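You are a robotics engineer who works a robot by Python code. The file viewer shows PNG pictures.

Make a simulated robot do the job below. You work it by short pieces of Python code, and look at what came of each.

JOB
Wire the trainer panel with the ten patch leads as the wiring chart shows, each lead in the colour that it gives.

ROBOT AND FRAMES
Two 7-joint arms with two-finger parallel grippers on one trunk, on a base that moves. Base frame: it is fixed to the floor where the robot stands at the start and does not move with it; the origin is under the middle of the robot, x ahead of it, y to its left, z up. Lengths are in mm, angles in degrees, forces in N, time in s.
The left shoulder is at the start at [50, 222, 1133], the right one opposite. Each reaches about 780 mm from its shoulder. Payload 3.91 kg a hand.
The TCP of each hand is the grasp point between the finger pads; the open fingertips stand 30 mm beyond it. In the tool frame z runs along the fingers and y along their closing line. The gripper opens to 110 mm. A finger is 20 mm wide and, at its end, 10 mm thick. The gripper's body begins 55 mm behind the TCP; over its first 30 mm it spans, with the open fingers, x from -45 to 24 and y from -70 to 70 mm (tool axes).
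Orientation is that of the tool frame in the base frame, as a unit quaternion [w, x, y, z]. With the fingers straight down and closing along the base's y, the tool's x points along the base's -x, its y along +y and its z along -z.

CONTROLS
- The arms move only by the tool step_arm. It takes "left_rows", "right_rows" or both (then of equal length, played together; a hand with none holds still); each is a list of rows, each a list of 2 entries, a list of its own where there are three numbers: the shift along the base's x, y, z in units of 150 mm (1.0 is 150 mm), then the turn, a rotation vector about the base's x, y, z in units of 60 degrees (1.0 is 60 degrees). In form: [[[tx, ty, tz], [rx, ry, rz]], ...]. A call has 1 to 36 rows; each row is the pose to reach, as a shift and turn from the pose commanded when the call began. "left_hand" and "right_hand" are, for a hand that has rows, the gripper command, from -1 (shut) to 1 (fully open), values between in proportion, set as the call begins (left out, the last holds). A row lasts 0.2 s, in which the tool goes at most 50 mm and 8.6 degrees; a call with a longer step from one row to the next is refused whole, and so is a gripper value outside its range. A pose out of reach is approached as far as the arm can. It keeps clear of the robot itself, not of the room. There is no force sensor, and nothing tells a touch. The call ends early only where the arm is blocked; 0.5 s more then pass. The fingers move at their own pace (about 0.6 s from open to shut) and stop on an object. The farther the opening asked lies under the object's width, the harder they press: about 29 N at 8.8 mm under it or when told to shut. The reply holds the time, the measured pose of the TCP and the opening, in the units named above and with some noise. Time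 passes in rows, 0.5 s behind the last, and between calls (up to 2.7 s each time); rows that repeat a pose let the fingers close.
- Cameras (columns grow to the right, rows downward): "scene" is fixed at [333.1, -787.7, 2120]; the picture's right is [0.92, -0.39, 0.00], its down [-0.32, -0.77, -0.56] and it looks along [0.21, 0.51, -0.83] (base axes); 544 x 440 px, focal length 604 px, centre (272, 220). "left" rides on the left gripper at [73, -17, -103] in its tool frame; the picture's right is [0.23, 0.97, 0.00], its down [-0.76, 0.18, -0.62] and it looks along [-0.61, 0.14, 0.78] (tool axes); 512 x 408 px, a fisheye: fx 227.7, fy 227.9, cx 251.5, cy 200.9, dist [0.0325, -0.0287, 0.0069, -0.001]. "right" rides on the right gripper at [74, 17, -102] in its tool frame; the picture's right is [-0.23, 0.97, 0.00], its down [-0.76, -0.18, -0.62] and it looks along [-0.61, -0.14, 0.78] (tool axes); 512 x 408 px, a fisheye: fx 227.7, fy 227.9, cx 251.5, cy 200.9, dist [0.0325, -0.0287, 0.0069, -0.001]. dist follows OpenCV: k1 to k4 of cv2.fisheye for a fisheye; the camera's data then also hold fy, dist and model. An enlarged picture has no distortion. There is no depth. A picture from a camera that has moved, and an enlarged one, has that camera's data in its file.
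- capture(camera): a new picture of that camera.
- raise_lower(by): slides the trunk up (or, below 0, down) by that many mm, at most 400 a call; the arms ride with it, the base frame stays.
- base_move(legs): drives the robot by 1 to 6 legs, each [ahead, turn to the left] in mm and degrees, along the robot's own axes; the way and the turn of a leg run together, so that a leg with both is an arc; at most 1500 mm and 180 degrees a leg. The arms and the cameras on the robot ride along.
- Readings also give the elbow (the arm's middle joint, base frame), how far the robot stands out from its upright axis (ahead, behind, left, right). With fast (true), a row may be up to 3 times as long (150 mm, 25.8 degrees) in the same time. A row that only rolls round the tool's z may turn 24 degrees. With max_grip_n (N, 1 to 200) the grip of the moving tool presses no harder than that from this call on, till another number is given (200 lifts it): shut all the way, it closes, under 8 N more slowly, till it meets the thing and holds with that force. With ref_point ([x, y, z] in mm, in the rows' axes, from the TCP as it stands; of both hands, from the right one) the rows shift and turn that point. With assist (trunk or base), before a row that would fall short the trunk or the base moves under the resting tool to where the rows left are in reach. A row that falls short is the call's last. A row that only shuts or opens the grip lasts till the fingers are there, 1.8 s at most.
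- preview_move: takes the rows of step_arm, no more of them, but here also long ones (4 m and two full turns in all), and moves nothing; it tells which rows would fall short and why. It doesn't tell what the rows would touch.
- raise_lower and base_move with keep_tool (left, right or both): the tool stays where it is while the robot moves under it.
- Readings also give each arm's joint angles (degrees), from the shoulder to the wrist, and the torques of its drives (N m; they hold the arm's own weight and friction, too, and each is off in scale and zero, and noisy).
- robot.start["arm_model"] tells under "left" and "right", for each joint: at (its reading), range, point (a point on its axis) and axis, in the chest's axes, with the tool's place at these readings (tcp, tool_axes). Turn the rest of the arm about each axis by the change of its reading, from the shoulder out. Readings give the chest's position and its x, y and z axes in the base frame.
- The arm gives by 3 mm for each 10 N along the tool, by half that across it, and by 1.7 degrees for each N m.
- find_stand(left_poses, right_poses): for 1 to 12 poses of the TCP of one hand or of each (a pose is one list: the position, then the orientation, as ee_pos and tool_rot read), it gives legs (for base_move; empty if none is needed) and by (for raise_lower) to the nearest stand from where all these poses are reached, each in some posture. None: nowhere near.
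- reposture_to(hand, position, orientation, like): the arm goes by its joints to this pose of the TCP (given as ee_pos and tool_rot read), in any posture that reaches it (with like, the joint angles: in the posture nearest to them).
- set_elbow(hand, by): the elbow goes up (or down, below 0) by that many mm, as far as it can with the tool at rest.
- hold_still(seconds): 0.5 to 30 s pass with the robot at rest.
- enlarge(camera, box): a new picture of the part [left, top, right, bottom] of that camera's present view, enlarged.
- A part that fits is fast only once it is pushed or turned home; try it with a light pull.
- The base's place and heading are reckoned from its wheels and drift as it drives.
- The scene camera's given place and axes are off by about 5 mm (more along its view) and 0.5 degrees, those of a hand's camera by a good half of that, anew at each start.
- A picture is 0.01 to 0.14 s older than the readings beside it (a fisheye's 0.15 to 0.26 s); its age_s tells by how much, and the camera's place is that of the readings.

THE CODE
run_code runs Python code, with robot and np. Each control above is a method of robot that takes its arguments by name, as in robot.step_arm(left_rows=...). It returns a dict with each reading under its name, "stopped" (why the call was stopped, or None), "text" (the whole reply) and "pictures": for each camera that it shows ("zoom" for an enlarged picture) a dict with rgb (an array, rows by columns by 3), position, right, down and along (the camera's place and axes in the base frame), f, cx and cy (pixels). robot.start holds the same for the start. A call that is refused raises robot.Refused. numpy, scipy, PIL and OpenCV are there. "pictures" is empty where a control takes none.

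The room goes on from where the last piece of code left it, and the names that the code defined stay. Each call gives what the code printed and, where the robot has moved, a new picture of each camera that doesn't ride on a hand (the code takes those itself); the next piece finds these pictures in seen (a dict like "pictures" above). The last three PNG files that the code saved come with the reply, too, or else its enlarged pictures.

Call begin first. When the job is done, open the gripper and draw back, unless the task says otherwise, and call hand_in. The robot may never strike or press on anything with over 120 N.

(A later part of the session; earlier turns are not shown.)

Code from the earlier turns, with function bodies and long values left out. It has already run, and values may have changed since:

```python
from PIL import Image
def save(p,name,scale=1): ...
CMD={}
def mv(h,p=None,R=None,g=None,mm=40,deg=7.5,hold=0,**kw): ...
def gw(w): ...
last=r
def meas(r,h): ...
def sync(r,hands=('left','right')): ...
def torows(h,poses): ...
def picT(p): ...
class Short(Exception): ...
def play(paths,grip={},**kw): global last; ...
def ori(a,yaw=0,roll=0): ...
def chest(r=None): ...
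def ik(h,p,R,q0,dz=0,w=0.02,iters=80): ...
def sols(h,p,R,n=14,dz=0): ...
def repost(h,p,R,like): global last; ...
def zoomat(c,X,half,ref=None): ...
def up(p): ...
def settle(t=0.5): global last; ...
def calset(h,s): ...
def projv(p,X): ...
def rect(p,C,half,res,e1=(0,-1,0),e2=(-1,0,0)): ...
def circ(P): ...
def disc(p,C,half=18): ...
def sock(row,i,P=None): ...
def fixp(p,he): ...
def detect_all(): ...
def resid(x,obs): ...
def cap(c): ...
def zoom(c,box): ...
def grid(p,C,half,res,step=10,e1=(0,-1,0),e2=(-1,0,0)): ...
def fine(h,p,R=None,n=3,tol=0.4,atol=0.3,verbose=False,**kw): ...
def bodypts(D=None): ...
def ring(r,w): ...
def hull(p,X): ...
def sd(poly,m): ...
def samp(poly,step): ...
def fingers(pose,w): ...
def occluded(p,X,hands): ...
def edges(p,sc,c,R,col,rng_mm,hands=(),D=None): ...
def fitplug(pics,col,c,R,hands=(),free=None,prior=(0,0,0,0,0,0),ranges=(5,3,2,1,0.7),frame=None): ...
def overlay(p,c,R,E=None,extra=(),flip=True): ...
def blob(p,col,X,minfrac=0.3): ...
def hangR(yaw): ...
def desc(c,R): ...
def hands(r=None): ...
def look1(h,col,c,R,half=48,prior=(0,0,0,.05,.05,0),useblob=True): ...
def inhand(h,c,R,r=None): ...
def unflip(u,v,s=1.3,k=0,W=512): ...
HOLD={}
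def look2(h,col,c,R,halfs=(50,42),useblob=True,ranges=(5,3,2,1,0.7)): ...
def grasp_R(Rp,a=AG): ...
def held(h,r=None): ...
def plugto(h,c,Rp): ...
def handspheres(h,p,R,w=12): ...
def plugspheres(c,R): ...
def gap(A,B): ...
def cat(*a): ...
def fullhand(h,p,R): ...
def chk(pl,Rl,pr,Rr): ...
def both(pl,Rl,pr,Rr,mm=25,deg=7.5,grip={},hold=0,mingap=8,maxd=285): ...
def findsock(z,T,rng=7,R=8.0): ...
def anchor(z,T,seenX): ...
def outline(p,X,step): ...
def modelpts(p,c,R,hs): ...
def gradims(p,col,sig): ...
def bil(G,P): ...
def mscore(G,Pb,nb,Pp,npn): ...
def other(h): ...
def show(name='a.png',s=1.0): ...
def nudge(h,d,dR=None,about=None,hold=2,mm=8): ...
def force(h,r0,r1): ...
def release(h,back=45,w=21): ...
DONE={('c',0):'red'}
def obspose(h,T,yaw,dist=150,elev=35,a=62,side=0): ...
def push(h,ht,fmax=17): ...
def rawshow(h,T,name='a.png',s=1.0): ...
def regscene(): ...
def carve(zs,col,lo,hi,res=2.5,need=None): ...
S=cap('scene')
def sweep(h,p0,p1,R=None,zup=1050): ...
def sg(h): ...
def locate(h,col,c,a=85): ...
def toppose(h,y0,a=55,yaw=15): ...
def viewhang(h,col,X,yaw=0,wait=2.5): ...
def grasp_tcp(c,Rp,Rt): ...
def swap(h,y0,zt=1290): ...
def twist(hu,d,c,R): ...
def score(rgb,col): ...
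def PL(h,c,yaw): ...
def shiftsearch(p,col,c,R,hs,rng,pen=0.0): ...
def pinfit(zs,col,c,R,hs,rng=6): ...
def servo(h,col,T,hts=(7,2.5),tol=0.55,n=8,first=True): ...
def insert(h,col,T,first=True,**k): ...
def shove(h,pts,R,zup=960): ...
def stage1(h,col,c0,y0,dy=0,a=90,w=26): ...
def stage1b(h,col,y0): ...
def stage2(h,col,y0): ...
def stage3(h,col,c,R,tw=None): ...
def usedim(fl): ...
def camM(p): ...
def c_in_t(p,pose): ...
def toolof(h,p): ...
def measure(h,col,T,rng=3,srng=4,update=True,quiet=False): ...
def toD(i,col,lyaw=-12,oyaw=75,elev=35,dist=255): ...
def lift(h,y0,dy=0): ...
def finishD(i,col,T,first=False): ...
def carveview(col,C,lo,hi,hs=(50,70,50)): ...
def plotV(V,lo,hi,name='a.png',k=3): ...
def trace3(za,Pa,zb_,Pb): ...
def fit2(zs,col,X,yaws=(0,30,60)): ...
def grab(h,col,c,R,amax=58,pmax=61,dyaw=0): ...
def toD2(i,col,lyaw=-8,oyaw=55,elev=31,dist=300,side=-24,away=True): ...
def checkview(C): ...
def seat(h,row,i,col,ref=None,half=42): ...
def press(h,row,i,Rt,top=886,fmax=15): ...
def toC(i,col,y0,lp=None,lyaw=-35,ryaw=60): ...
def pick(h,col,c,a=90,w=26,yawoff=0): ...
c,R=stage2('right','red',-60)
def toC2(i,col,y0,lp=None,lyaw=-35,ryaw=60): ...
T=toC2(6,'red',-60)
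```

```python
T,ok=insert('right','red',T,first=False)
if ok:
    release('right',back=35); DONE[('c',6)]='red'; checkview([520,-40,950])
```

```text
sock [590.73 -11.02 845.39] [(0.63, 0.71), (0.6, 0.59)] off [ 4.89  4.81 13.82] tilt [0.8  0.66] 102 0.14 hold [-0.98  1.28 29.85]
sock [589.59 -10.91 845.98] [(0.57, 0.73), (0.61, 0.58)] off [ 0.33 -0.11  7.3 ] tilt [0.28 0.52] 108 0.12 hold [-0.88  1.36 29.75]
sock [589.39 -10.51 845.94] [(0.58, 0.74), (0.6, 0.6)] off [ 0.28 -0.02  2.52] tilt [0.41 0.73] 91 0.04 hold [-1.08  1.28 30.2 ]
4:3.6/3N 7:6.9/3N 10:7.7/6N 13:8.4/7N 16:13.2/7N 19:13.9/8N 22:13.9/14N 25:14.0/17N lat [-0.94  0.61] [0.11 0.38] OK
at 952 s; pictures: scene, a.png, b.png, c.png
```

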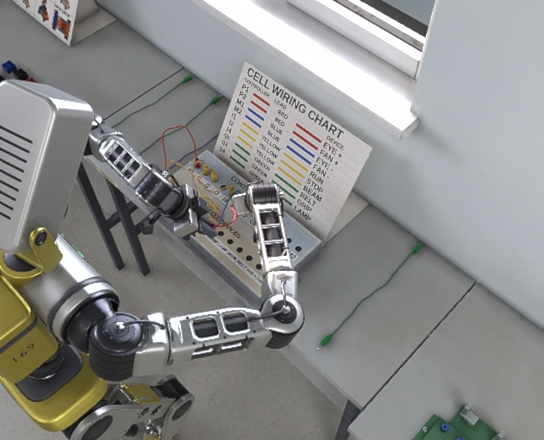

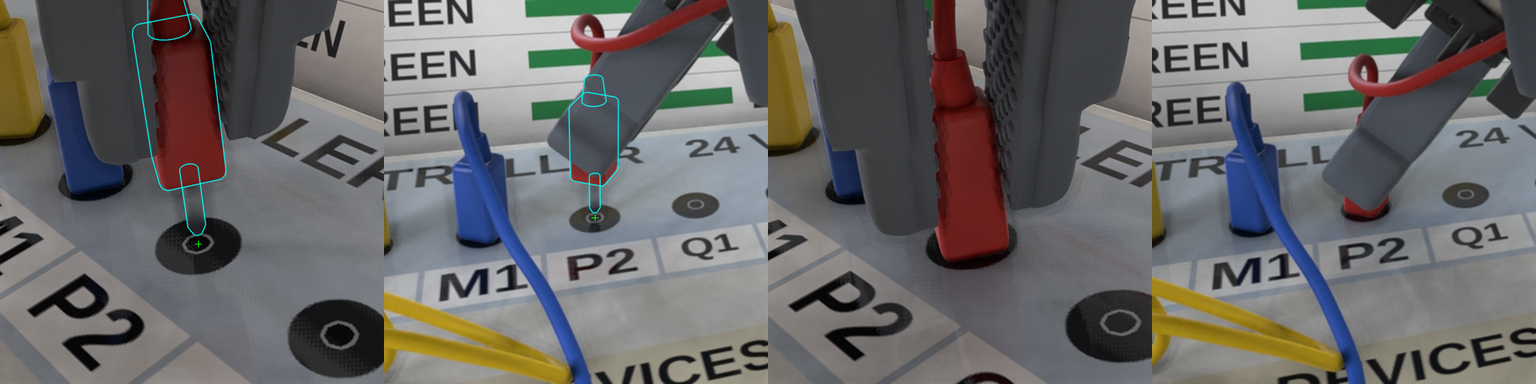

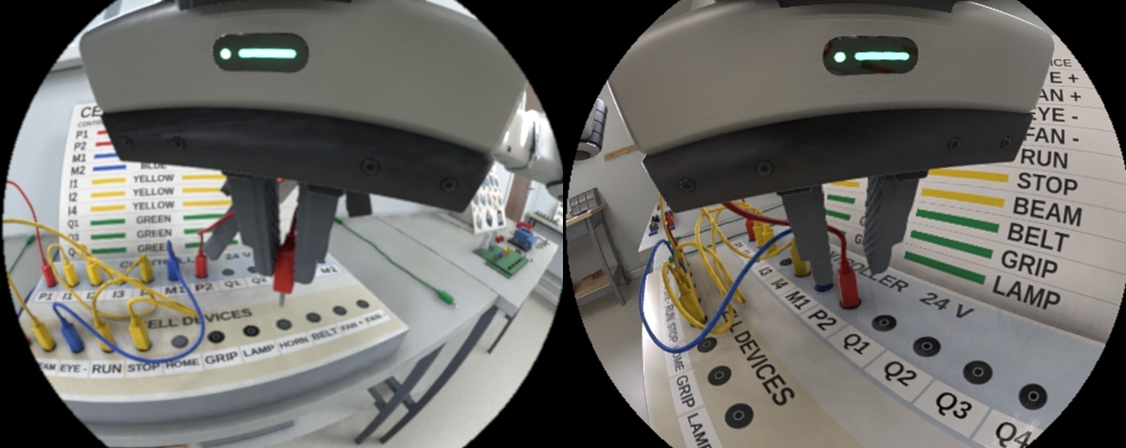

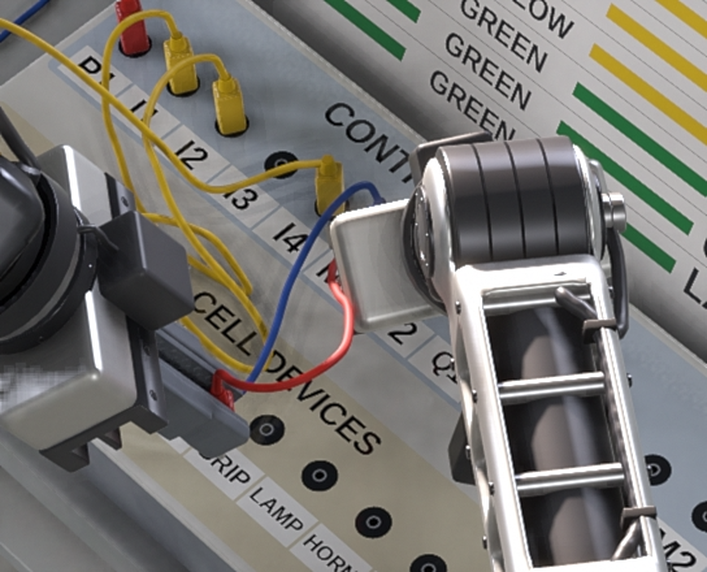

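```python
T=toD2(10,'red',lyaw=-15,oyaw=68,elev=34,dist=275,side=-22)
```

```text
[ 492.25 -289.6   943.32] (46.65057046505214, None)
sock [ 486.1  -147.47  844.76] [(0.62, 0.67), (0.63, 0.77)] off [ 0.19 -2.09 13.11] tilt [-3.12  0.03] 100 0.06 hold [ 1.44  0.98 30.25]
at 964 s; pictures: scene, b.png, a.png
```

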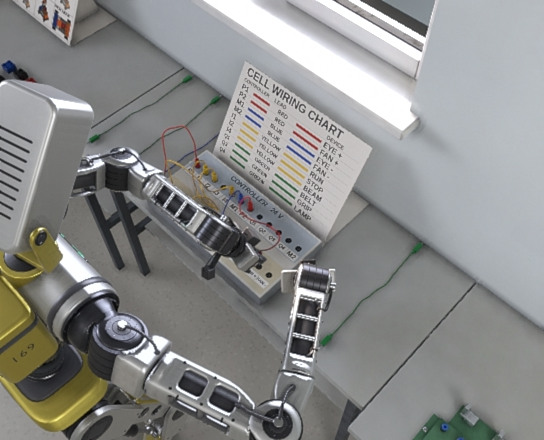

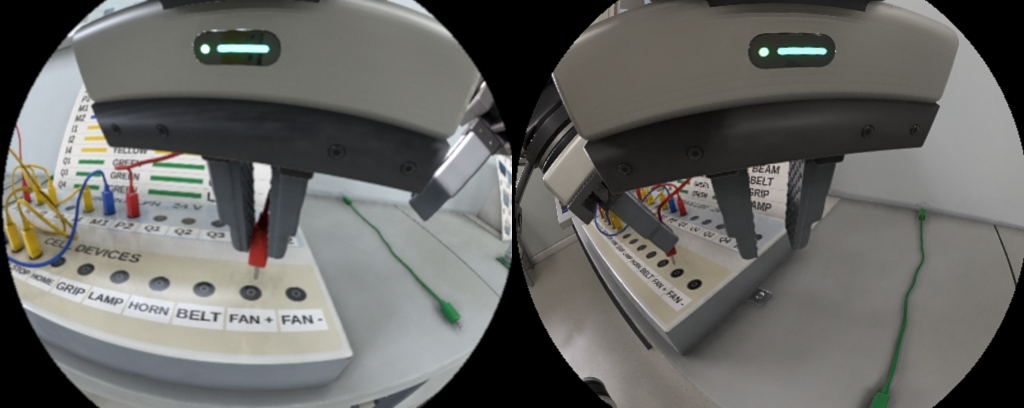

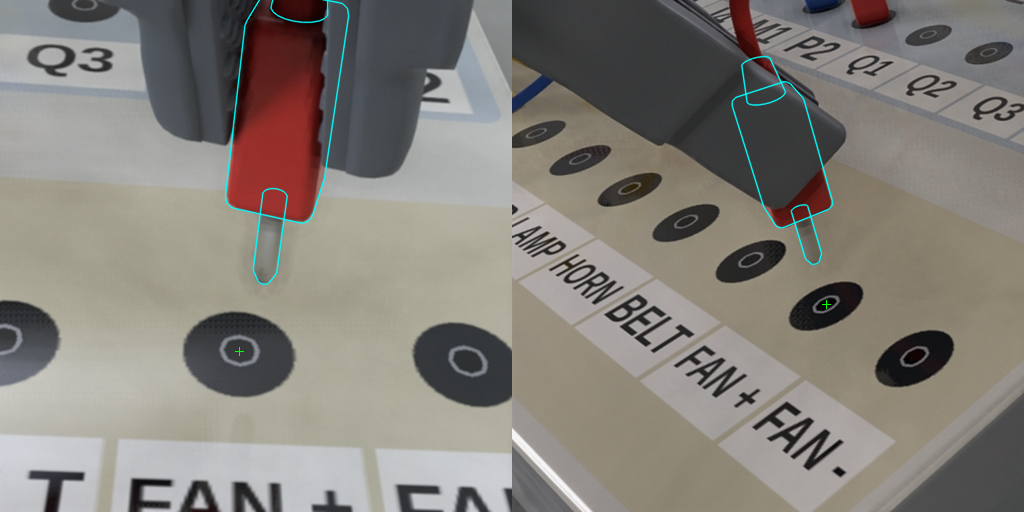

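```python
T,ok=insert('left','red',T,first=False)
if ok:
    release('left',back=40); DONE[('d',10)]='red'
    mv('left',CMD['left'][0]+[-35,20,15],mm=15); mv('left',[415,-60,975],ori(55,-15),mm=20); mv('left',g=1,hold=2)
    mv('right',[520,-340,975],ori(58,75),g=1,mm=20); settle(0.5); checkview([540,-90,900])
```

```text
sock [ 486.05 -147.55  844.76] [(0.59, 0.69), (0.63, 0.77)] off [ 0.26 -2.06 13.03] tilt [-3.15  0.02] 101 0.04 hold [ 1.42  0.95 30.33]
sock [ 486.57 -146.75  844.48] [(0.63, 0.73), (0.63, 0.77)] off [0.17 0.18 6.99] tilt [0.16 0.33] 100 0.0 hold [ 1.7   0.88 29.67]
sock [ 486.   -147.4   844.75] [(0.57, 0.72), (0.62, 0.76)] off [0.06 0.1  2.86] tilt [0.29 0.64] 79 -0.02 hold [ 1.85  0.73 29.21]
4:2.0/2N 7:5.0/3N 10:7.4/4N 13:9.6/8N 16:12.0/8N 19:13.5/11N 22:13.6/17N lat [-1.14 -1.15] [-0.66 -2.65] OK
at 979 s; pictures: scene, a.png, b.png, c.png
```

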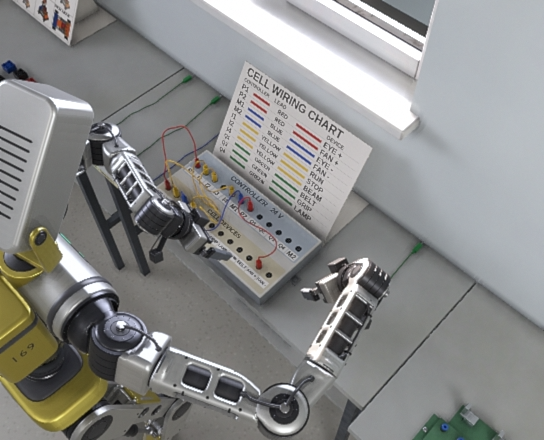

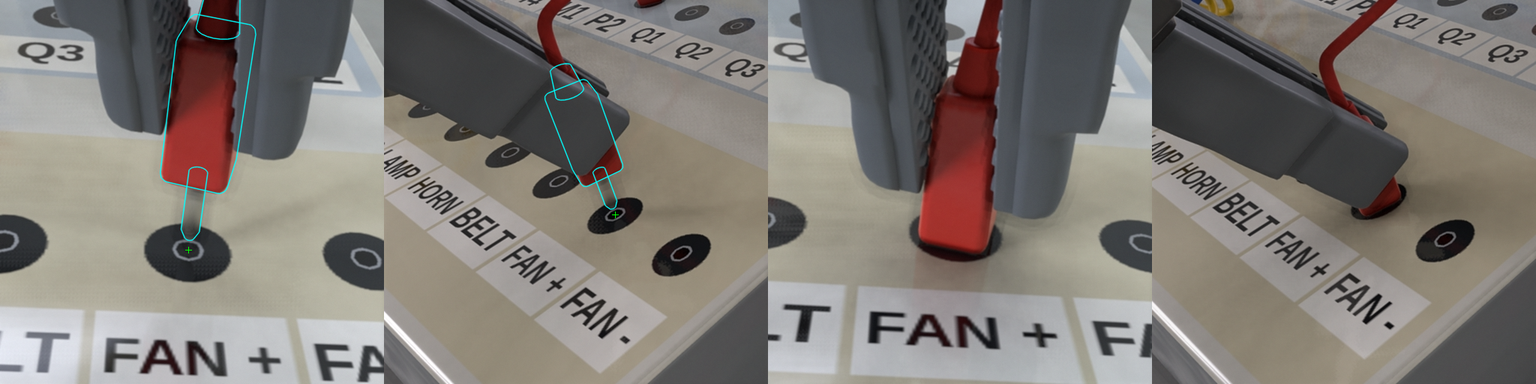

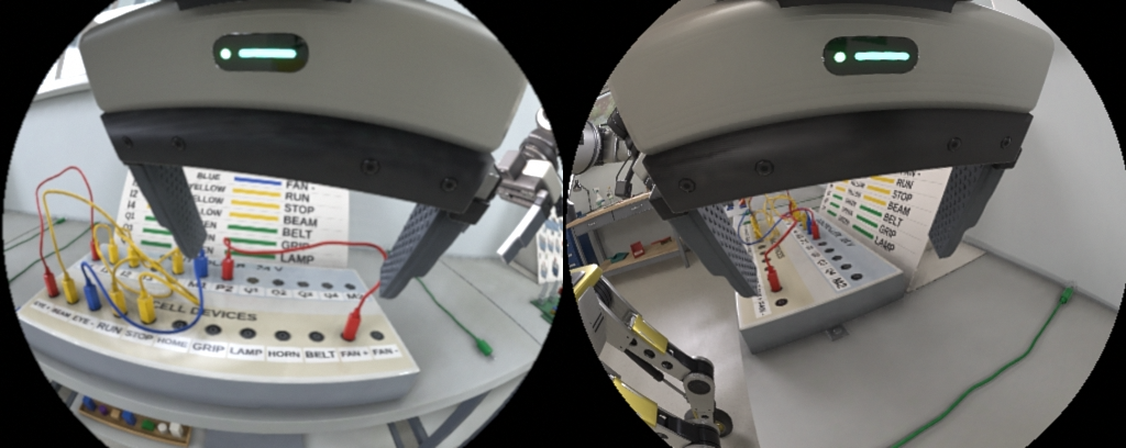

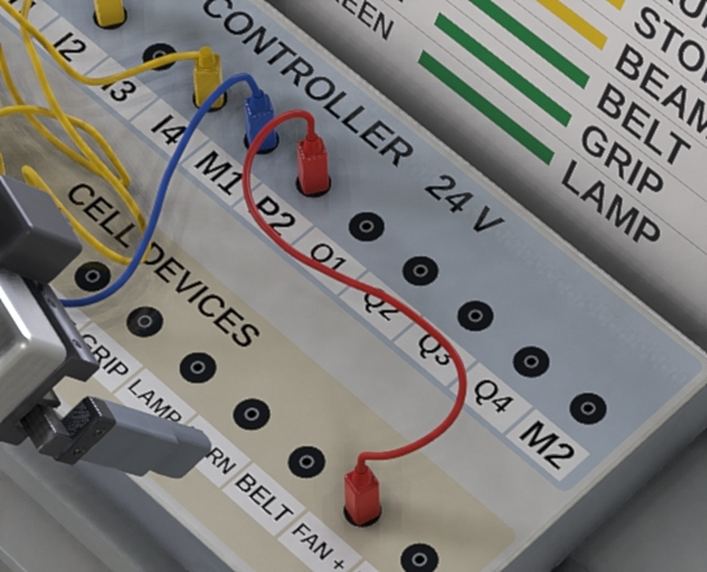

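```python
lo,hi=[450,-220,850],[630,20,980]
zs=[zoomat('scene',[540,-90,900],50,S),zoomat('left',[540,-90,900],110),zoomat('right',[540,-90,900],60)]
V=carve(zs,'red',lo,hi,res=2)
for y in range(-190,10,15):
    v=V[np.abs(V[:,1]-y)<1.1]
    if len(v): print(y,v[:,0].min(),v[:,0].max(),v[:,2].min(),v[:,2].max())
Image.new('RGB',(8,8)).save('a.png')
```

```text
-175 506 526 922 934
-160 484 534 896 938
-145 478 538 850 936
-130 526 540 924 936
-115 522 542 918 936
-100 522 540 914 932
-85 522 540 910 928
-70 522 534 912 922
-55 524 534 908 918
-40 526 558 896 916
-25 534 590 872 914
-10 546 602 850 916
at 979 s; pictures: a.png
```

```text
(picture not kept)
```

```python
mv('left',[415,100,1040],ori(58,-10)); mv('right',[480,-385,960],ori(80,0))
stage1('right','green',[474,-381,805],-70)
Image.open('b.png').save('c.png')
c,R=stage2('left','green',-70); stage3('left','green',c,R)
```

```text
lying [ 472.52 -381.32  805.3 ] yaw 0.1 104 94
 again [ 473.59 -380.6   805.3 ] 93 88 [  0.55  -0.7  -20.  ]
 width 10.7
 blobs [551.82 -58.63 978.88] [0.57, 0.57]
left c [551.07 -58.27 980.32] tip [550.38 -58.68 952.33] tilt [-1.43 -0.84] yaw 14.7 199 160 0.13 [-0.17 -0.13]
 a 58 in hand [ 1.54 -3.28 26.93] e [-1.82 -3.33 -0.62] 97 80
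 a 58 in hand [ 2.26 -2.74 26.39] e [-1.08 -2.85 -1.16] 94 60
 a 58 in hand [ 1.81 -1.74 28.45] e [-1.53 -1.77  0.89] 94 56
 width 10.9
[57.4, 33.9, -86.4, 124.5, -27.5, -84.2, 86.9] [ 305.06 -364.52 1019.8 ]
 blobs [ 503.72  -77.08 1007.99] [0.86, 0.86]
right c [ 504.24  -76.39 1006.04] tip [492.63 -76.03 980.56] tilt [-24.5    0.73] yaw -3.3 217 151 0.15 [-0.16 -0.1 ]
tilt along -24.49989696451662
 blobs [ 496.95  -47.52 1003.77] [2.1, 2.1]
right c [ 495.95  -45.96 1003.26] tip [489.95 -37.47 977.26] tilt [-12.37  17.66] yaw 22.4 218 165 0.14 [-0.09  0.04]
 a 58 in hand [ 1.5   0.54 22.44] e [-1.65  0.62 -5.17] 82 65
 a 58 in hand [ 2.6  -0.34 27.42] e [-0.49 -0.23 -0.2 ] 80 59
 width 10.8
at 1036 s; pictures: scene, c.png, a.png, b.png
```

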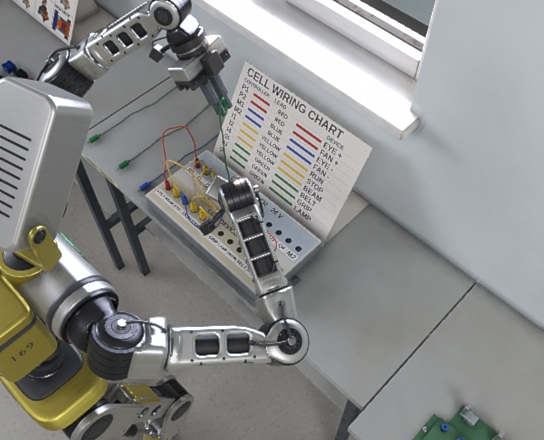

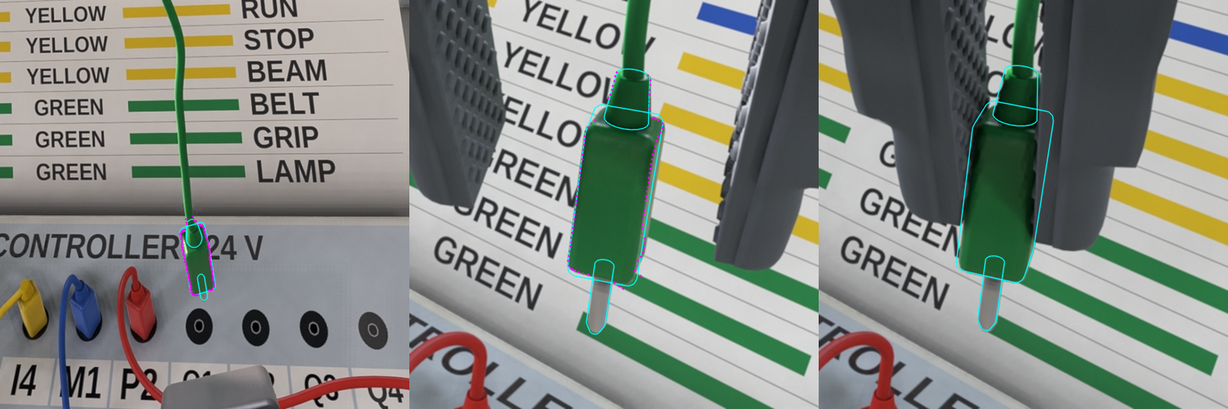

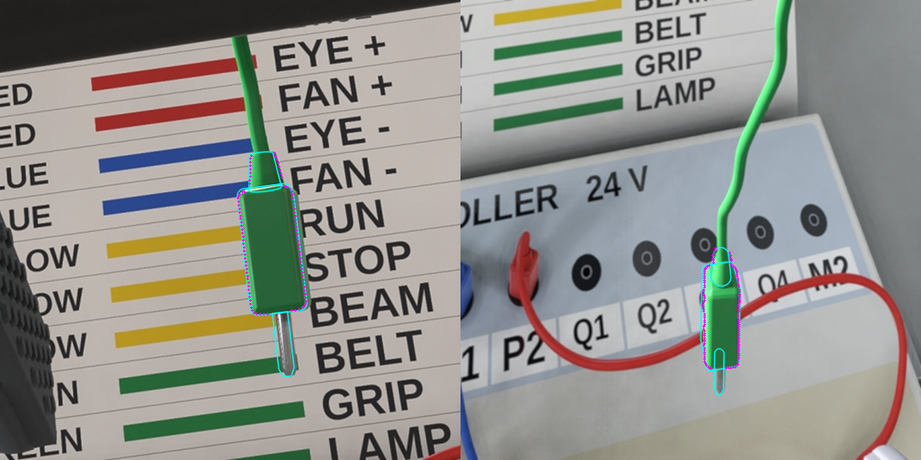

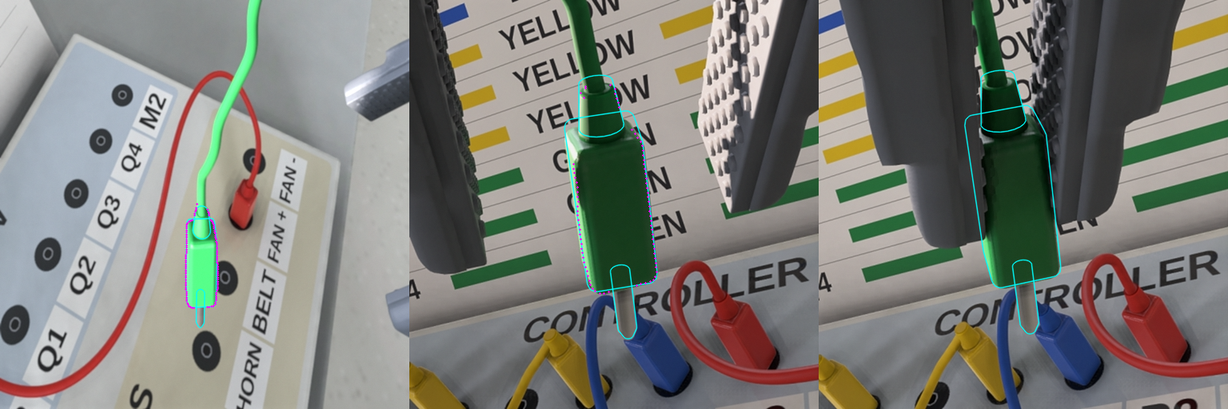

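```python
def toC(i,col,y0,lp=None,lyaw=-35,ryaw=85):
    T=sock('c',i)+[0,0,1]; y=T[1]
    both(*PL('left',[470,y0+100,1205],-55),*PL('right',[550,y0,1010],35),maxd=300)
    both(*PL('left',[440,max(y0+60,y),1120],-40),*PL('right',[590,min(y0,y-20),1000],65))
    both(*PL('left',[430,y+10,1030],-35),*PL('right',[595,y-10,985],ryaw))
    both(*PL('left',lp if lp is not None else [432,y-30,945],lyaw),*PL('right',T+[0,0,85],ryaw),mm=20)
    mv('right',*PL('right',T+[0,0,43],ryaw),mm=12); settle(0.7)
    save(np.hstack([up(cap('left')),up(cap('right'))]),'b.png',1.0)
    T,off,R=measure('right',col,T,7,7); show('a.png',1.0); return T
T=toC(7,'green',-70)
```

```text
sock [589.57 -45.43 845.75] [(0.64, 0.73), (0.59, 0.56)] off [ 2.16 -0.42 13.92] tilt [ 0.52 -0.29] 101 0.14 hold [ 2.82  1.62 27.61]
at 1044 s; pictures: scene, b.png, a.png
```

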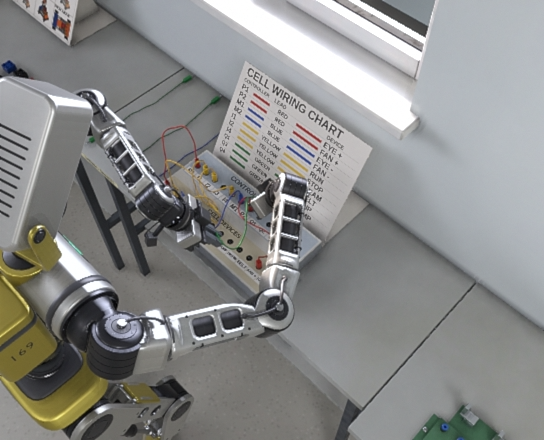

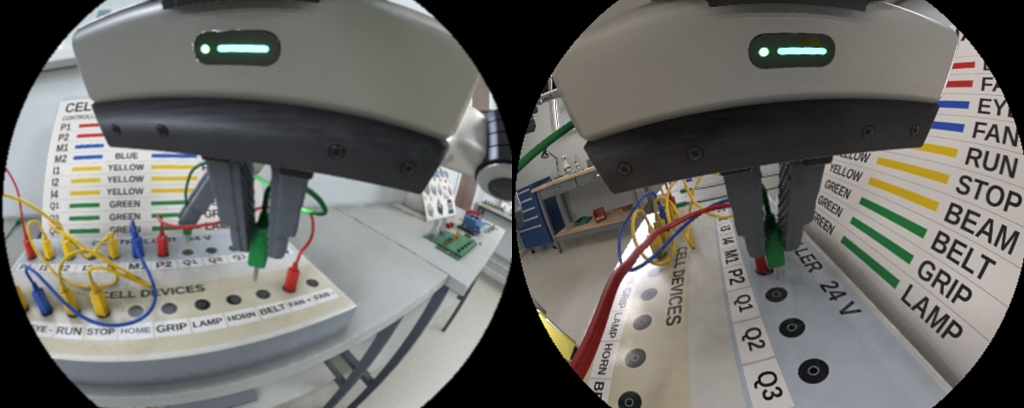

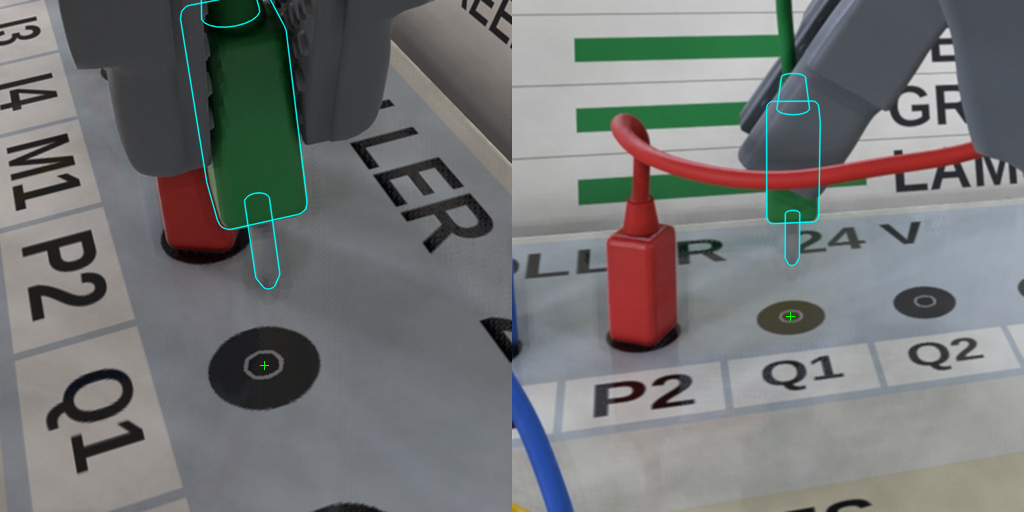

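```python
T,ok=insert('right','green',T,first=False)
if ok:
    release('right',back=35); DONE[('c',7)]='green'; checkview([520,-80,950])
```

```text
sock [589.44 -45.54 845.84] [(0.62, 0.76), (0.58, 0.57)] off [ 2.27 -0.36 13.82] tilt [ 0.53 -0.44] 101 0.16 hold [ 2.77  1.63 27.61]
sock [589.58 -45.07 846.33] [(0.58, 0.72), (0.59, 0.57)] off [ 0.22 -0.25  7.3 ] tilt [ 0.61 -0.69] 103 0.03 hold [ 2.19  1.36 28.99]
sock [589.84 -45.08 846.37] [(0.59, 0.67), (0.57, 0.56)] off [ 0.09 -0.41  2.54] tilt [ 0.63 -0.75] 84 0.1 hold [ 2.7   1.54 27.58]
4:2.2/2N 7:4.8/3N 10:6.7/5N 13:7.1/7N 16:10.2/7N 19:13.4/9N 22:13.5/12N 25:13.5/17N 28:13.6/20N lat [0.8 0.1] [1.89 2.2 ] OK
at 1056 s; pictures: scene, a.png, b.png, c.png
```

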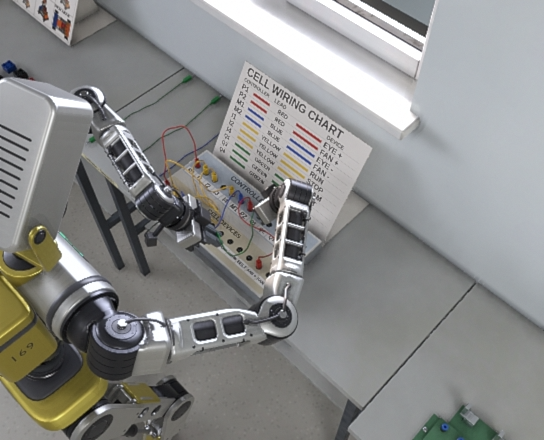

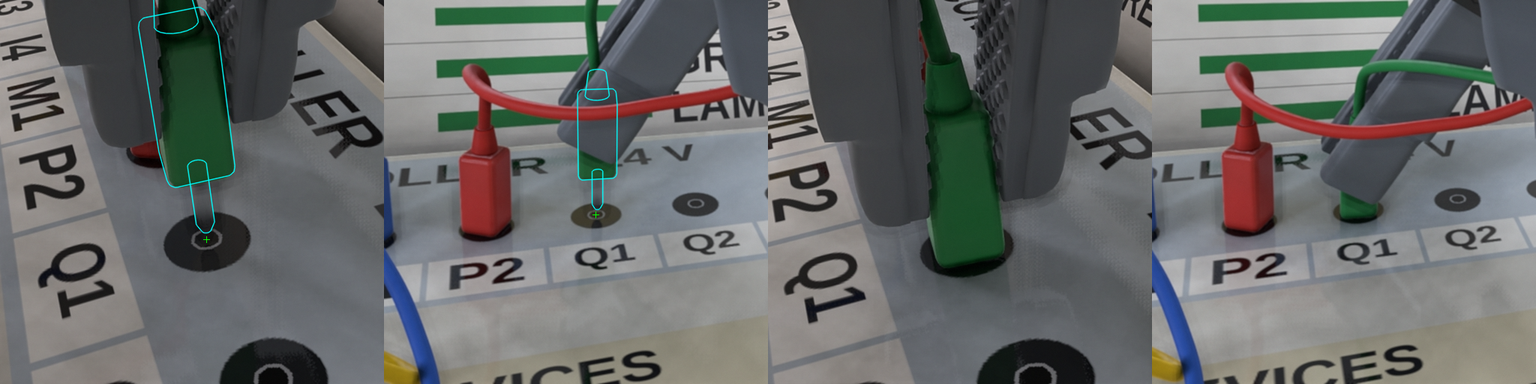

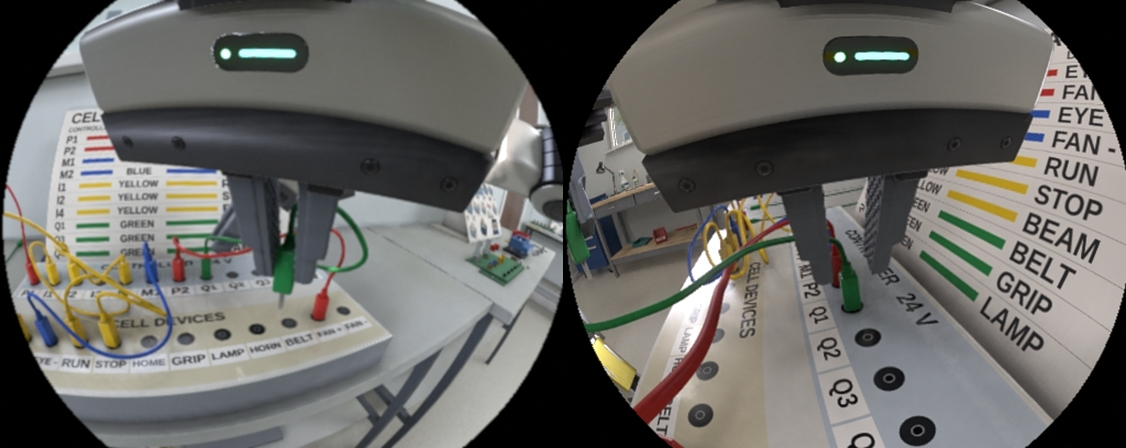

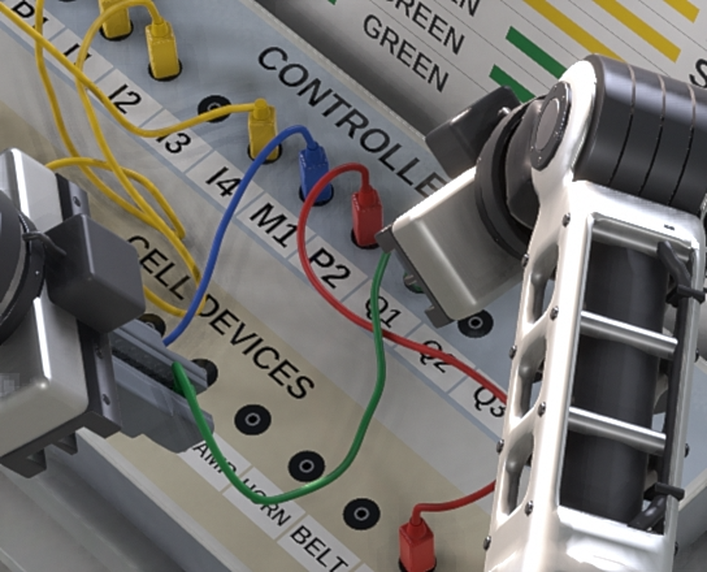

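```python
T=toD2(9,'green',lyaw=-8,oyaw=56,elev=32,dist=295,side=-24)
```

```text
[ 451.61 -275.62  945.87] (47.9040071457097, None)
sock [ 487.91 -112.66  843.36] [(0.65, 0.76), (0.61, 0.76)] off [-2.18  0.46 14.37] tilt [-3.92 -0.11] 97 -0.01 hold [ 1.05  1.25 31.71]
at 1067 s; pictures: scene, b.png, a.png
```

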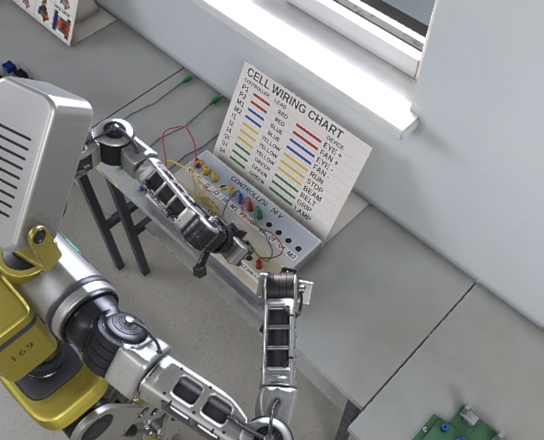

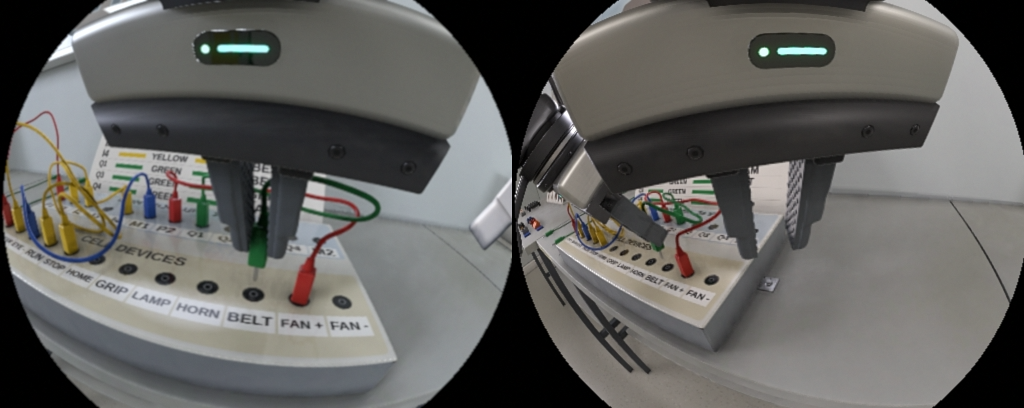

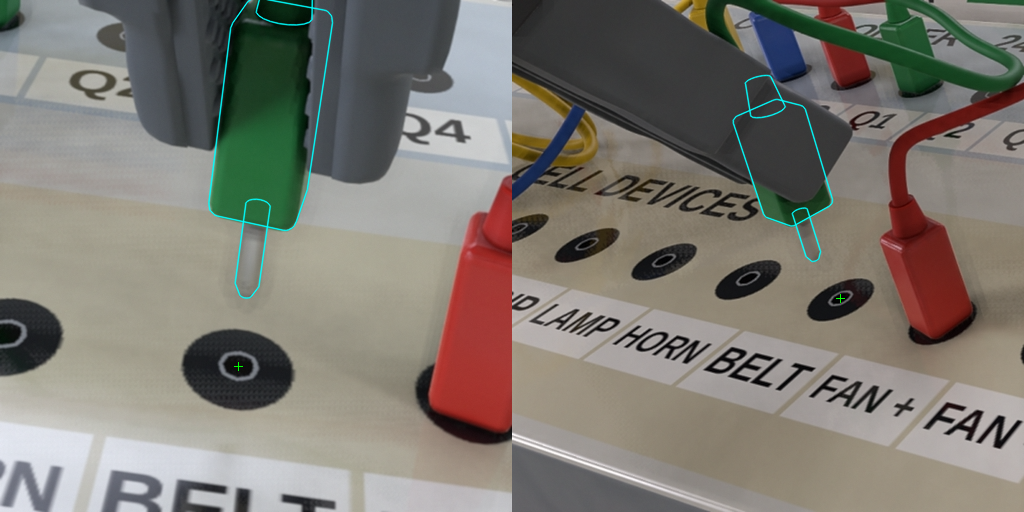

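```python
def endD(i,col,T,first=False):
    T,ok=insert('left',col,T,first=first)
    if ok:
        release('left',back=40,w=19); DONE[('d',i)]=col
        mv('left',CMD['left'][0]+[-35,15,15],mm=15); mv('left',[410,-50,980],ori(55,-20),mm=20); mv('left',g=1,hold=2)
        mv('right',[450,-350,990],ori(58,50),mm=20); mv('right',[520,-350,985],ori(58,75),g=1,mm=20); settle(0.5); checkview([540,-90,900])
endD(9,'green',T)
```

```text
sock [ 487.98 -112.56  843.3 ] [(0.62, 0.72), (0.63, 0.73)] off [-2.23  0.43 14.4 ] tilt [-4.12 -0.16] 96 0.01 hold [ 0.95  1.37 31.79]
sock [ 487.67 -113.24  844.15] [(0.53, 0.67), (0.62, 0.74)] off [-0.32  0.84  7.01] tilt [-0.11 -0.11] 91 -0.1 hold [ 1.6   1.17 30.12]
sock [ 487.76 -112.82  843.92] [(0.52, 0.64), (0.62, 0.65)] off [-0.17 -0.79  2.1 ] tilt [0.38 0.02] 71 -0.08 hold [ 1.14  1.21 31.46]
sock [ 487.   -114.02  844.44] [(0.5, 0.68), (0.61, 0.73)] off [0.29 0.25 2.28] tilt [0.5  0.22] 70 -0.13 hold [ 1.46  1.12 30.7 ]
4:2.7/2N 7:5.6/3N 10:6.7/4N 13:7.8/8N 16:11.1/9N 19:12.6/11N 22:12.7/18N lat [-0.96  0.3 ] [ 1.81 -0.56] OK
at 1085 s; pictures: scene, a.png, b.png, c.png
```

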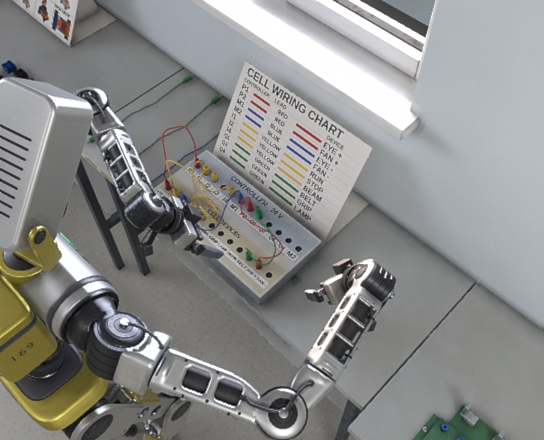

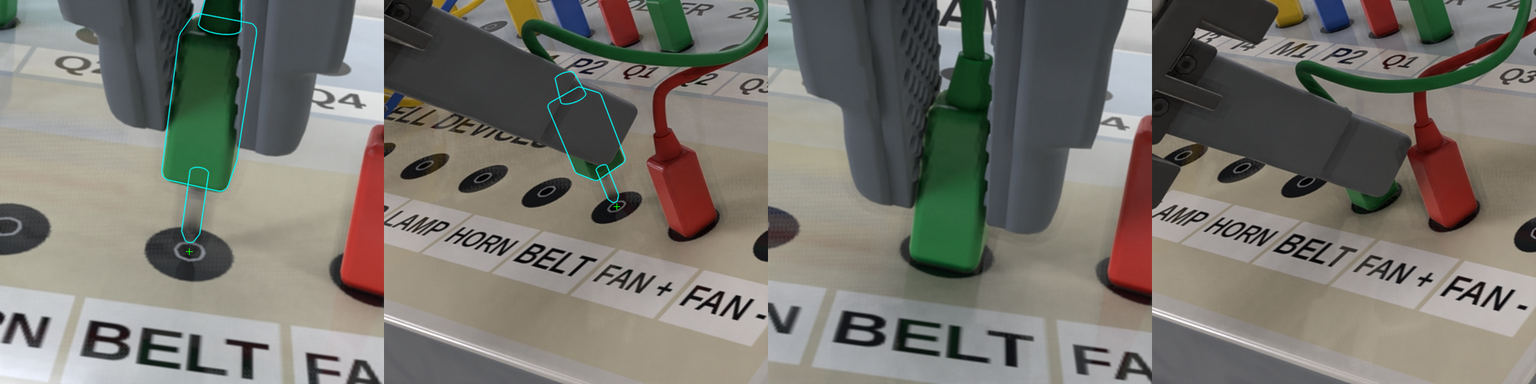

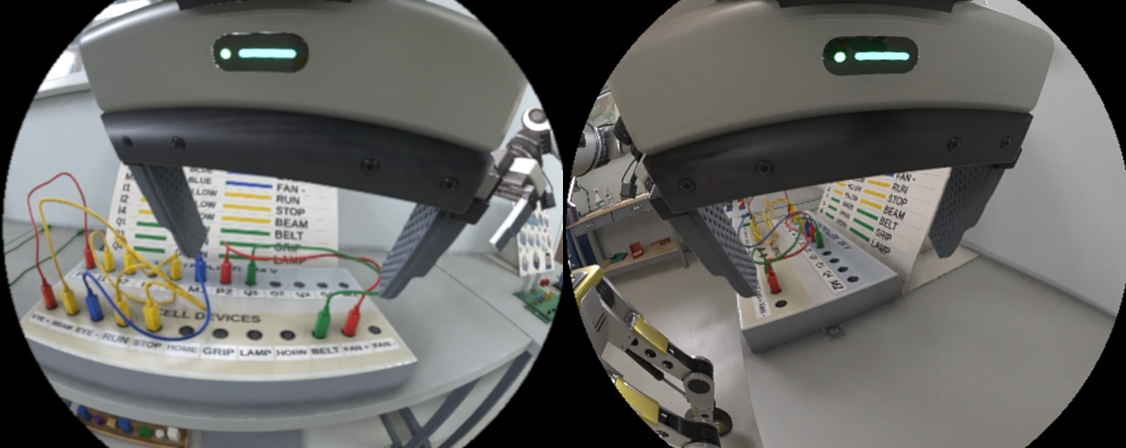

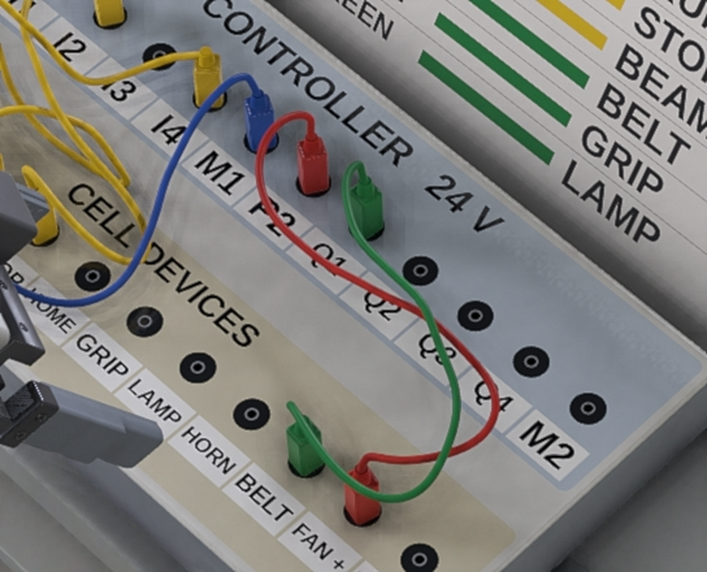

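```python
mv('right',[440,-300,1010],ori(58,30)); mv('left',[410,-30,1060],ori(58,-15),g=gw(56)); mv('left',[410,370,1060],ori(68,0))
stage1('left','green',[466,375,805],-60,dy=25)
```

```text
lying [467.12 373.3  805.3 ] yaw 0.5 102 99
 again [466.37 372.98 805.3 ] 96 90 [ -0.11  -1.62 -20.  ]
 width 11.0
 blobs [538.18 -49.1  984.25] [0.64, 0.64]
right c [535.43 -49.62 984.04] tip [527.17 -48.46 957.31] tilt [-17.15   2.37] yaw -7.9 116 62 0.15 [-0.16 -0.01]
 a 43 in hand [ 0.52 -1.23 20.9 ] e [-3.76 -1.57 -5.7 ] 66 45
 a 43 in hand [ 2.82 -0.25 26.05] e [-1.42 -0.47 -0.58] 79 50
 width 10.9
at 1123 s; pictures: scene, a.png, b.png
```

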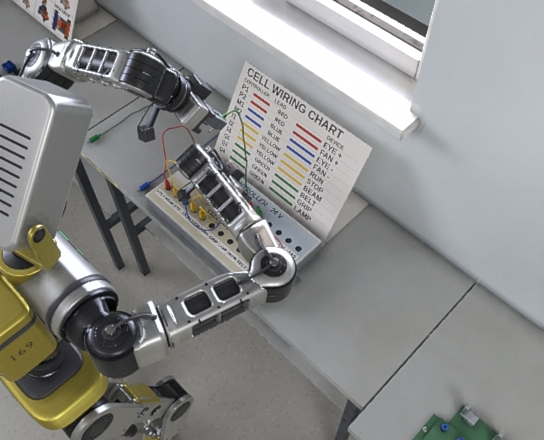

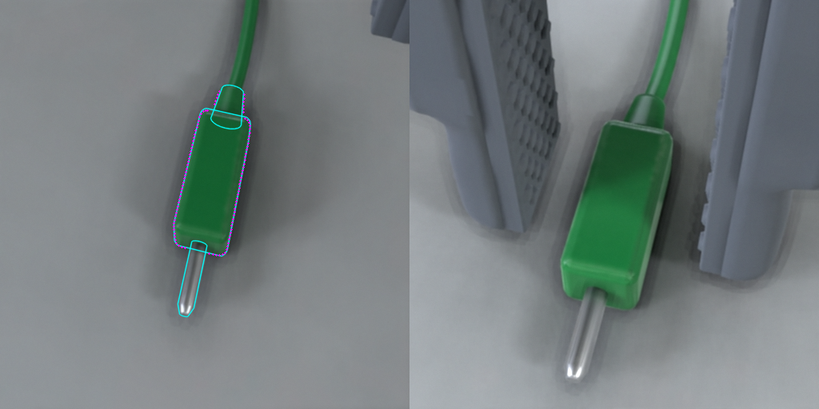

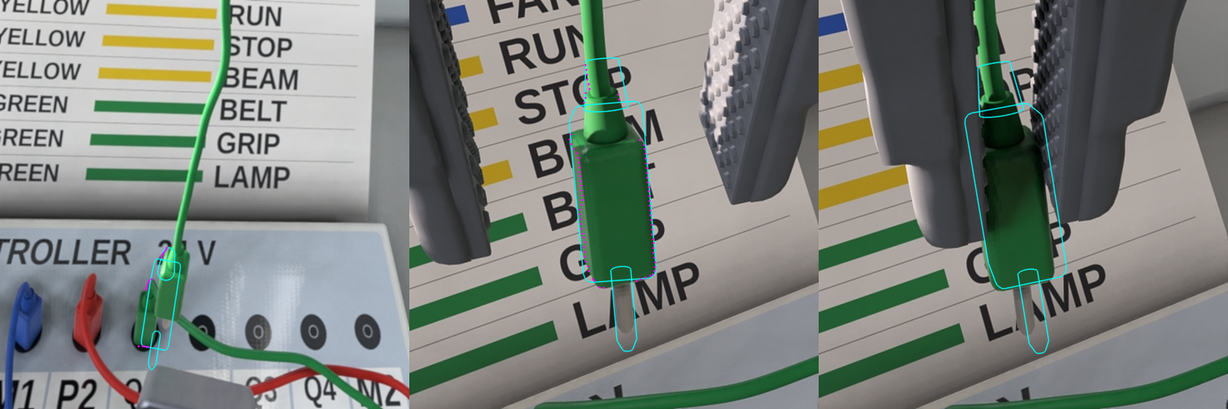

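```python
mv('right',g=gw(70),hold=3); HOLD['right']=None
X=np.array([545,-50,982.])
mv('right',CMD['right'][0]+[-40,0,10],mm=15)
mv('right',[478,-115,1015],ori(55,45),g=gw(80),mm=20); settle(3); zA=zoomat('right',X,50)
mv('right',[465,-45,1012],ori(55,-8),mm=20); settle(1.5); zB=zoomat('right',X,50)
c,R,o=fit2([zA,zB],'green',X,yaws=(-10,)); save(o,'a.png',0.9)
```

```text
[544.69 -55.75 979.73] [1.57, 1.57]
c [544.95 -56.05 979.13] tip [543.74 -56.32 951.15] tilt [-2.47 -0.55] yaw -14.1 184 140
at 1135 s; pictures: scene, a.png
```

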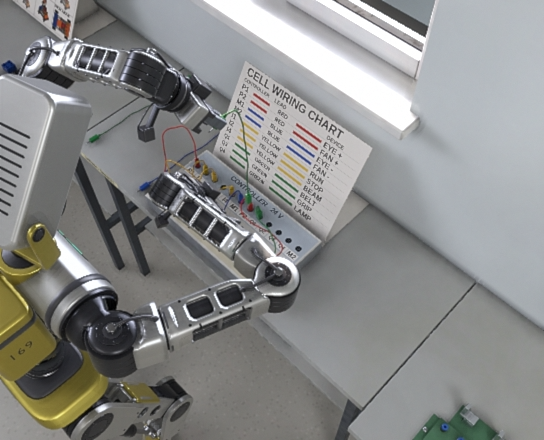

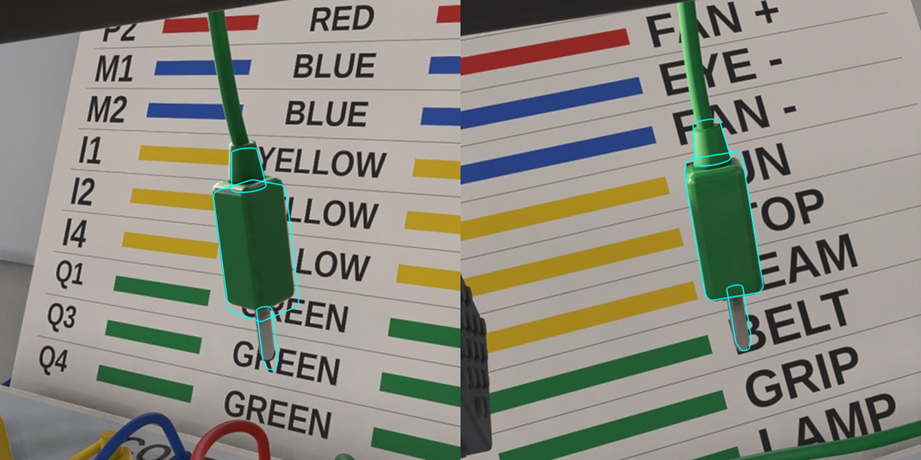

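```python
o=grab('right','green',c,R,dyaw=-5); save(o,'b.png',0.8)
c,R=stage2('right','green',-60)
```

```text
a 58 in hand [ 1.53  0.41 24.64] e [-1.64  0.42 -2.97] 86 67
 a 58 in hand [ 1.24 -0.74 27.45] e [-1.93 -0.72 -0.19] 87 69
 width 11.1
[71.0, 3.8, -100.9, 102.6, -18.1, -96.5, 97.6] [ 367.79  231.66 1066.  ]
 blobs [ 500.22  -50.87 1010.  ] [0.36, 0.36]
left c [ 503.31  -50.78 1007.79] tip [494.53 -54.17 981.42] tilt [-18.28  -6.95] yaw -17.5 164 119 0.15 [-0.01 -0.03]
at 1153 s; pictures: scene, b.png, a.png
```

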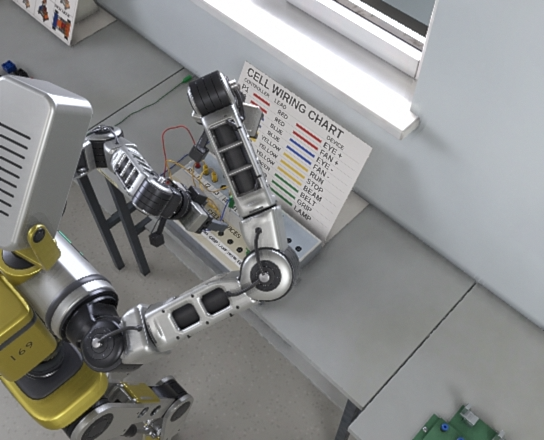

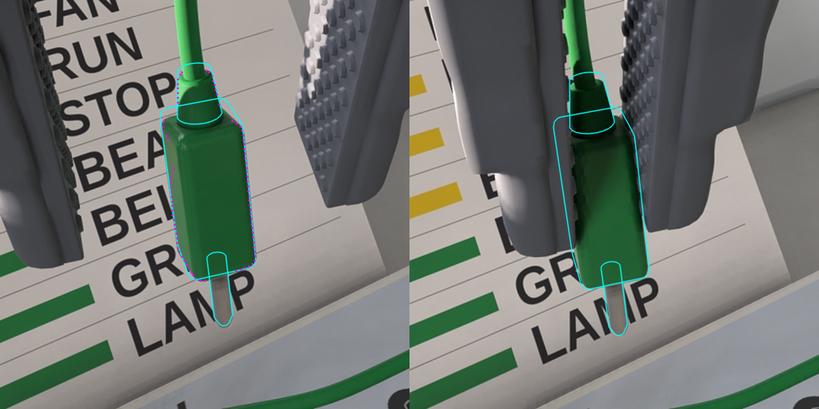

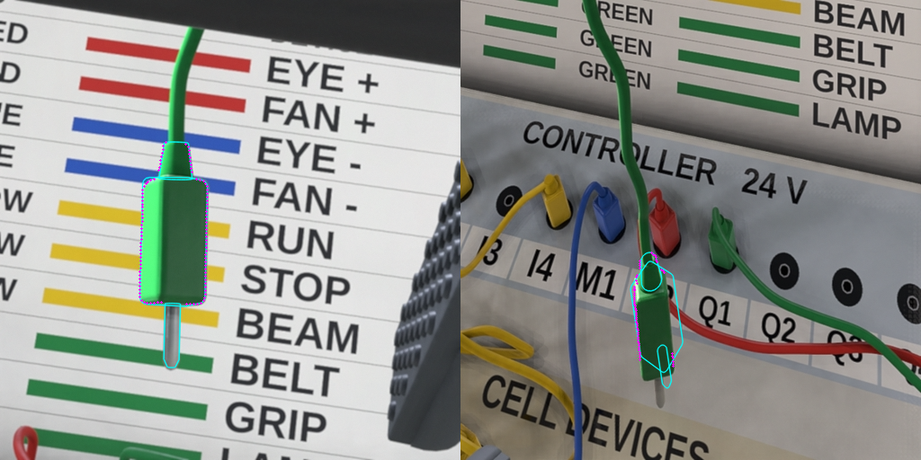

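```python
def Rfrom(tx,ty,yaw):
    w=np.array([np.sin(np.radians(tx)),np.sin(np.radians(ty)),0]); w[2]=-np.sqrt(1-w@w)
    e=np.array([-np.sin(np.radians(yaw)),np.cos(np.radians(yaw)),0]); e[2]=-(e@w)/w[2]; e/=np.linalg.norm(e); return np.c_[e,np.cross(w,e),w]
c,R,o,zs=look2('left','green',np.array([502,-50.5,1008.]),Rfrom(-24.5,-7.8,-66.5),halfs=(55,42),ranges=(3,2,1,0.7)); save(o,'a.png',0.9)
yaw=np.degrees(np.arctan2(-R[0,0],R[1,0]))
if -80<yaw<-52 and abs(np.degrees(np.arcsin(R[0,2]))+24.5)<6:
    o=grab('left','green',c,R); save(o,'b.png',0.8)
```

```text
blobs [ 500.11  -50.93 1009.91] [0.37, 0.37]
left c [ 500.6   -50.52 1008.98] tip [488.76 -53.68 983.8 ] tilt [-25.01  -6.48] yaw -66.0 224 188 0.12 [-0.16 -0.22]
 a 58 in hand [ 3.41  0.44 27.96] e [0.45 0.4  0.24] 94 85
 width 11.2
at 1159 s; pictures: scene, a.png, b.png
```

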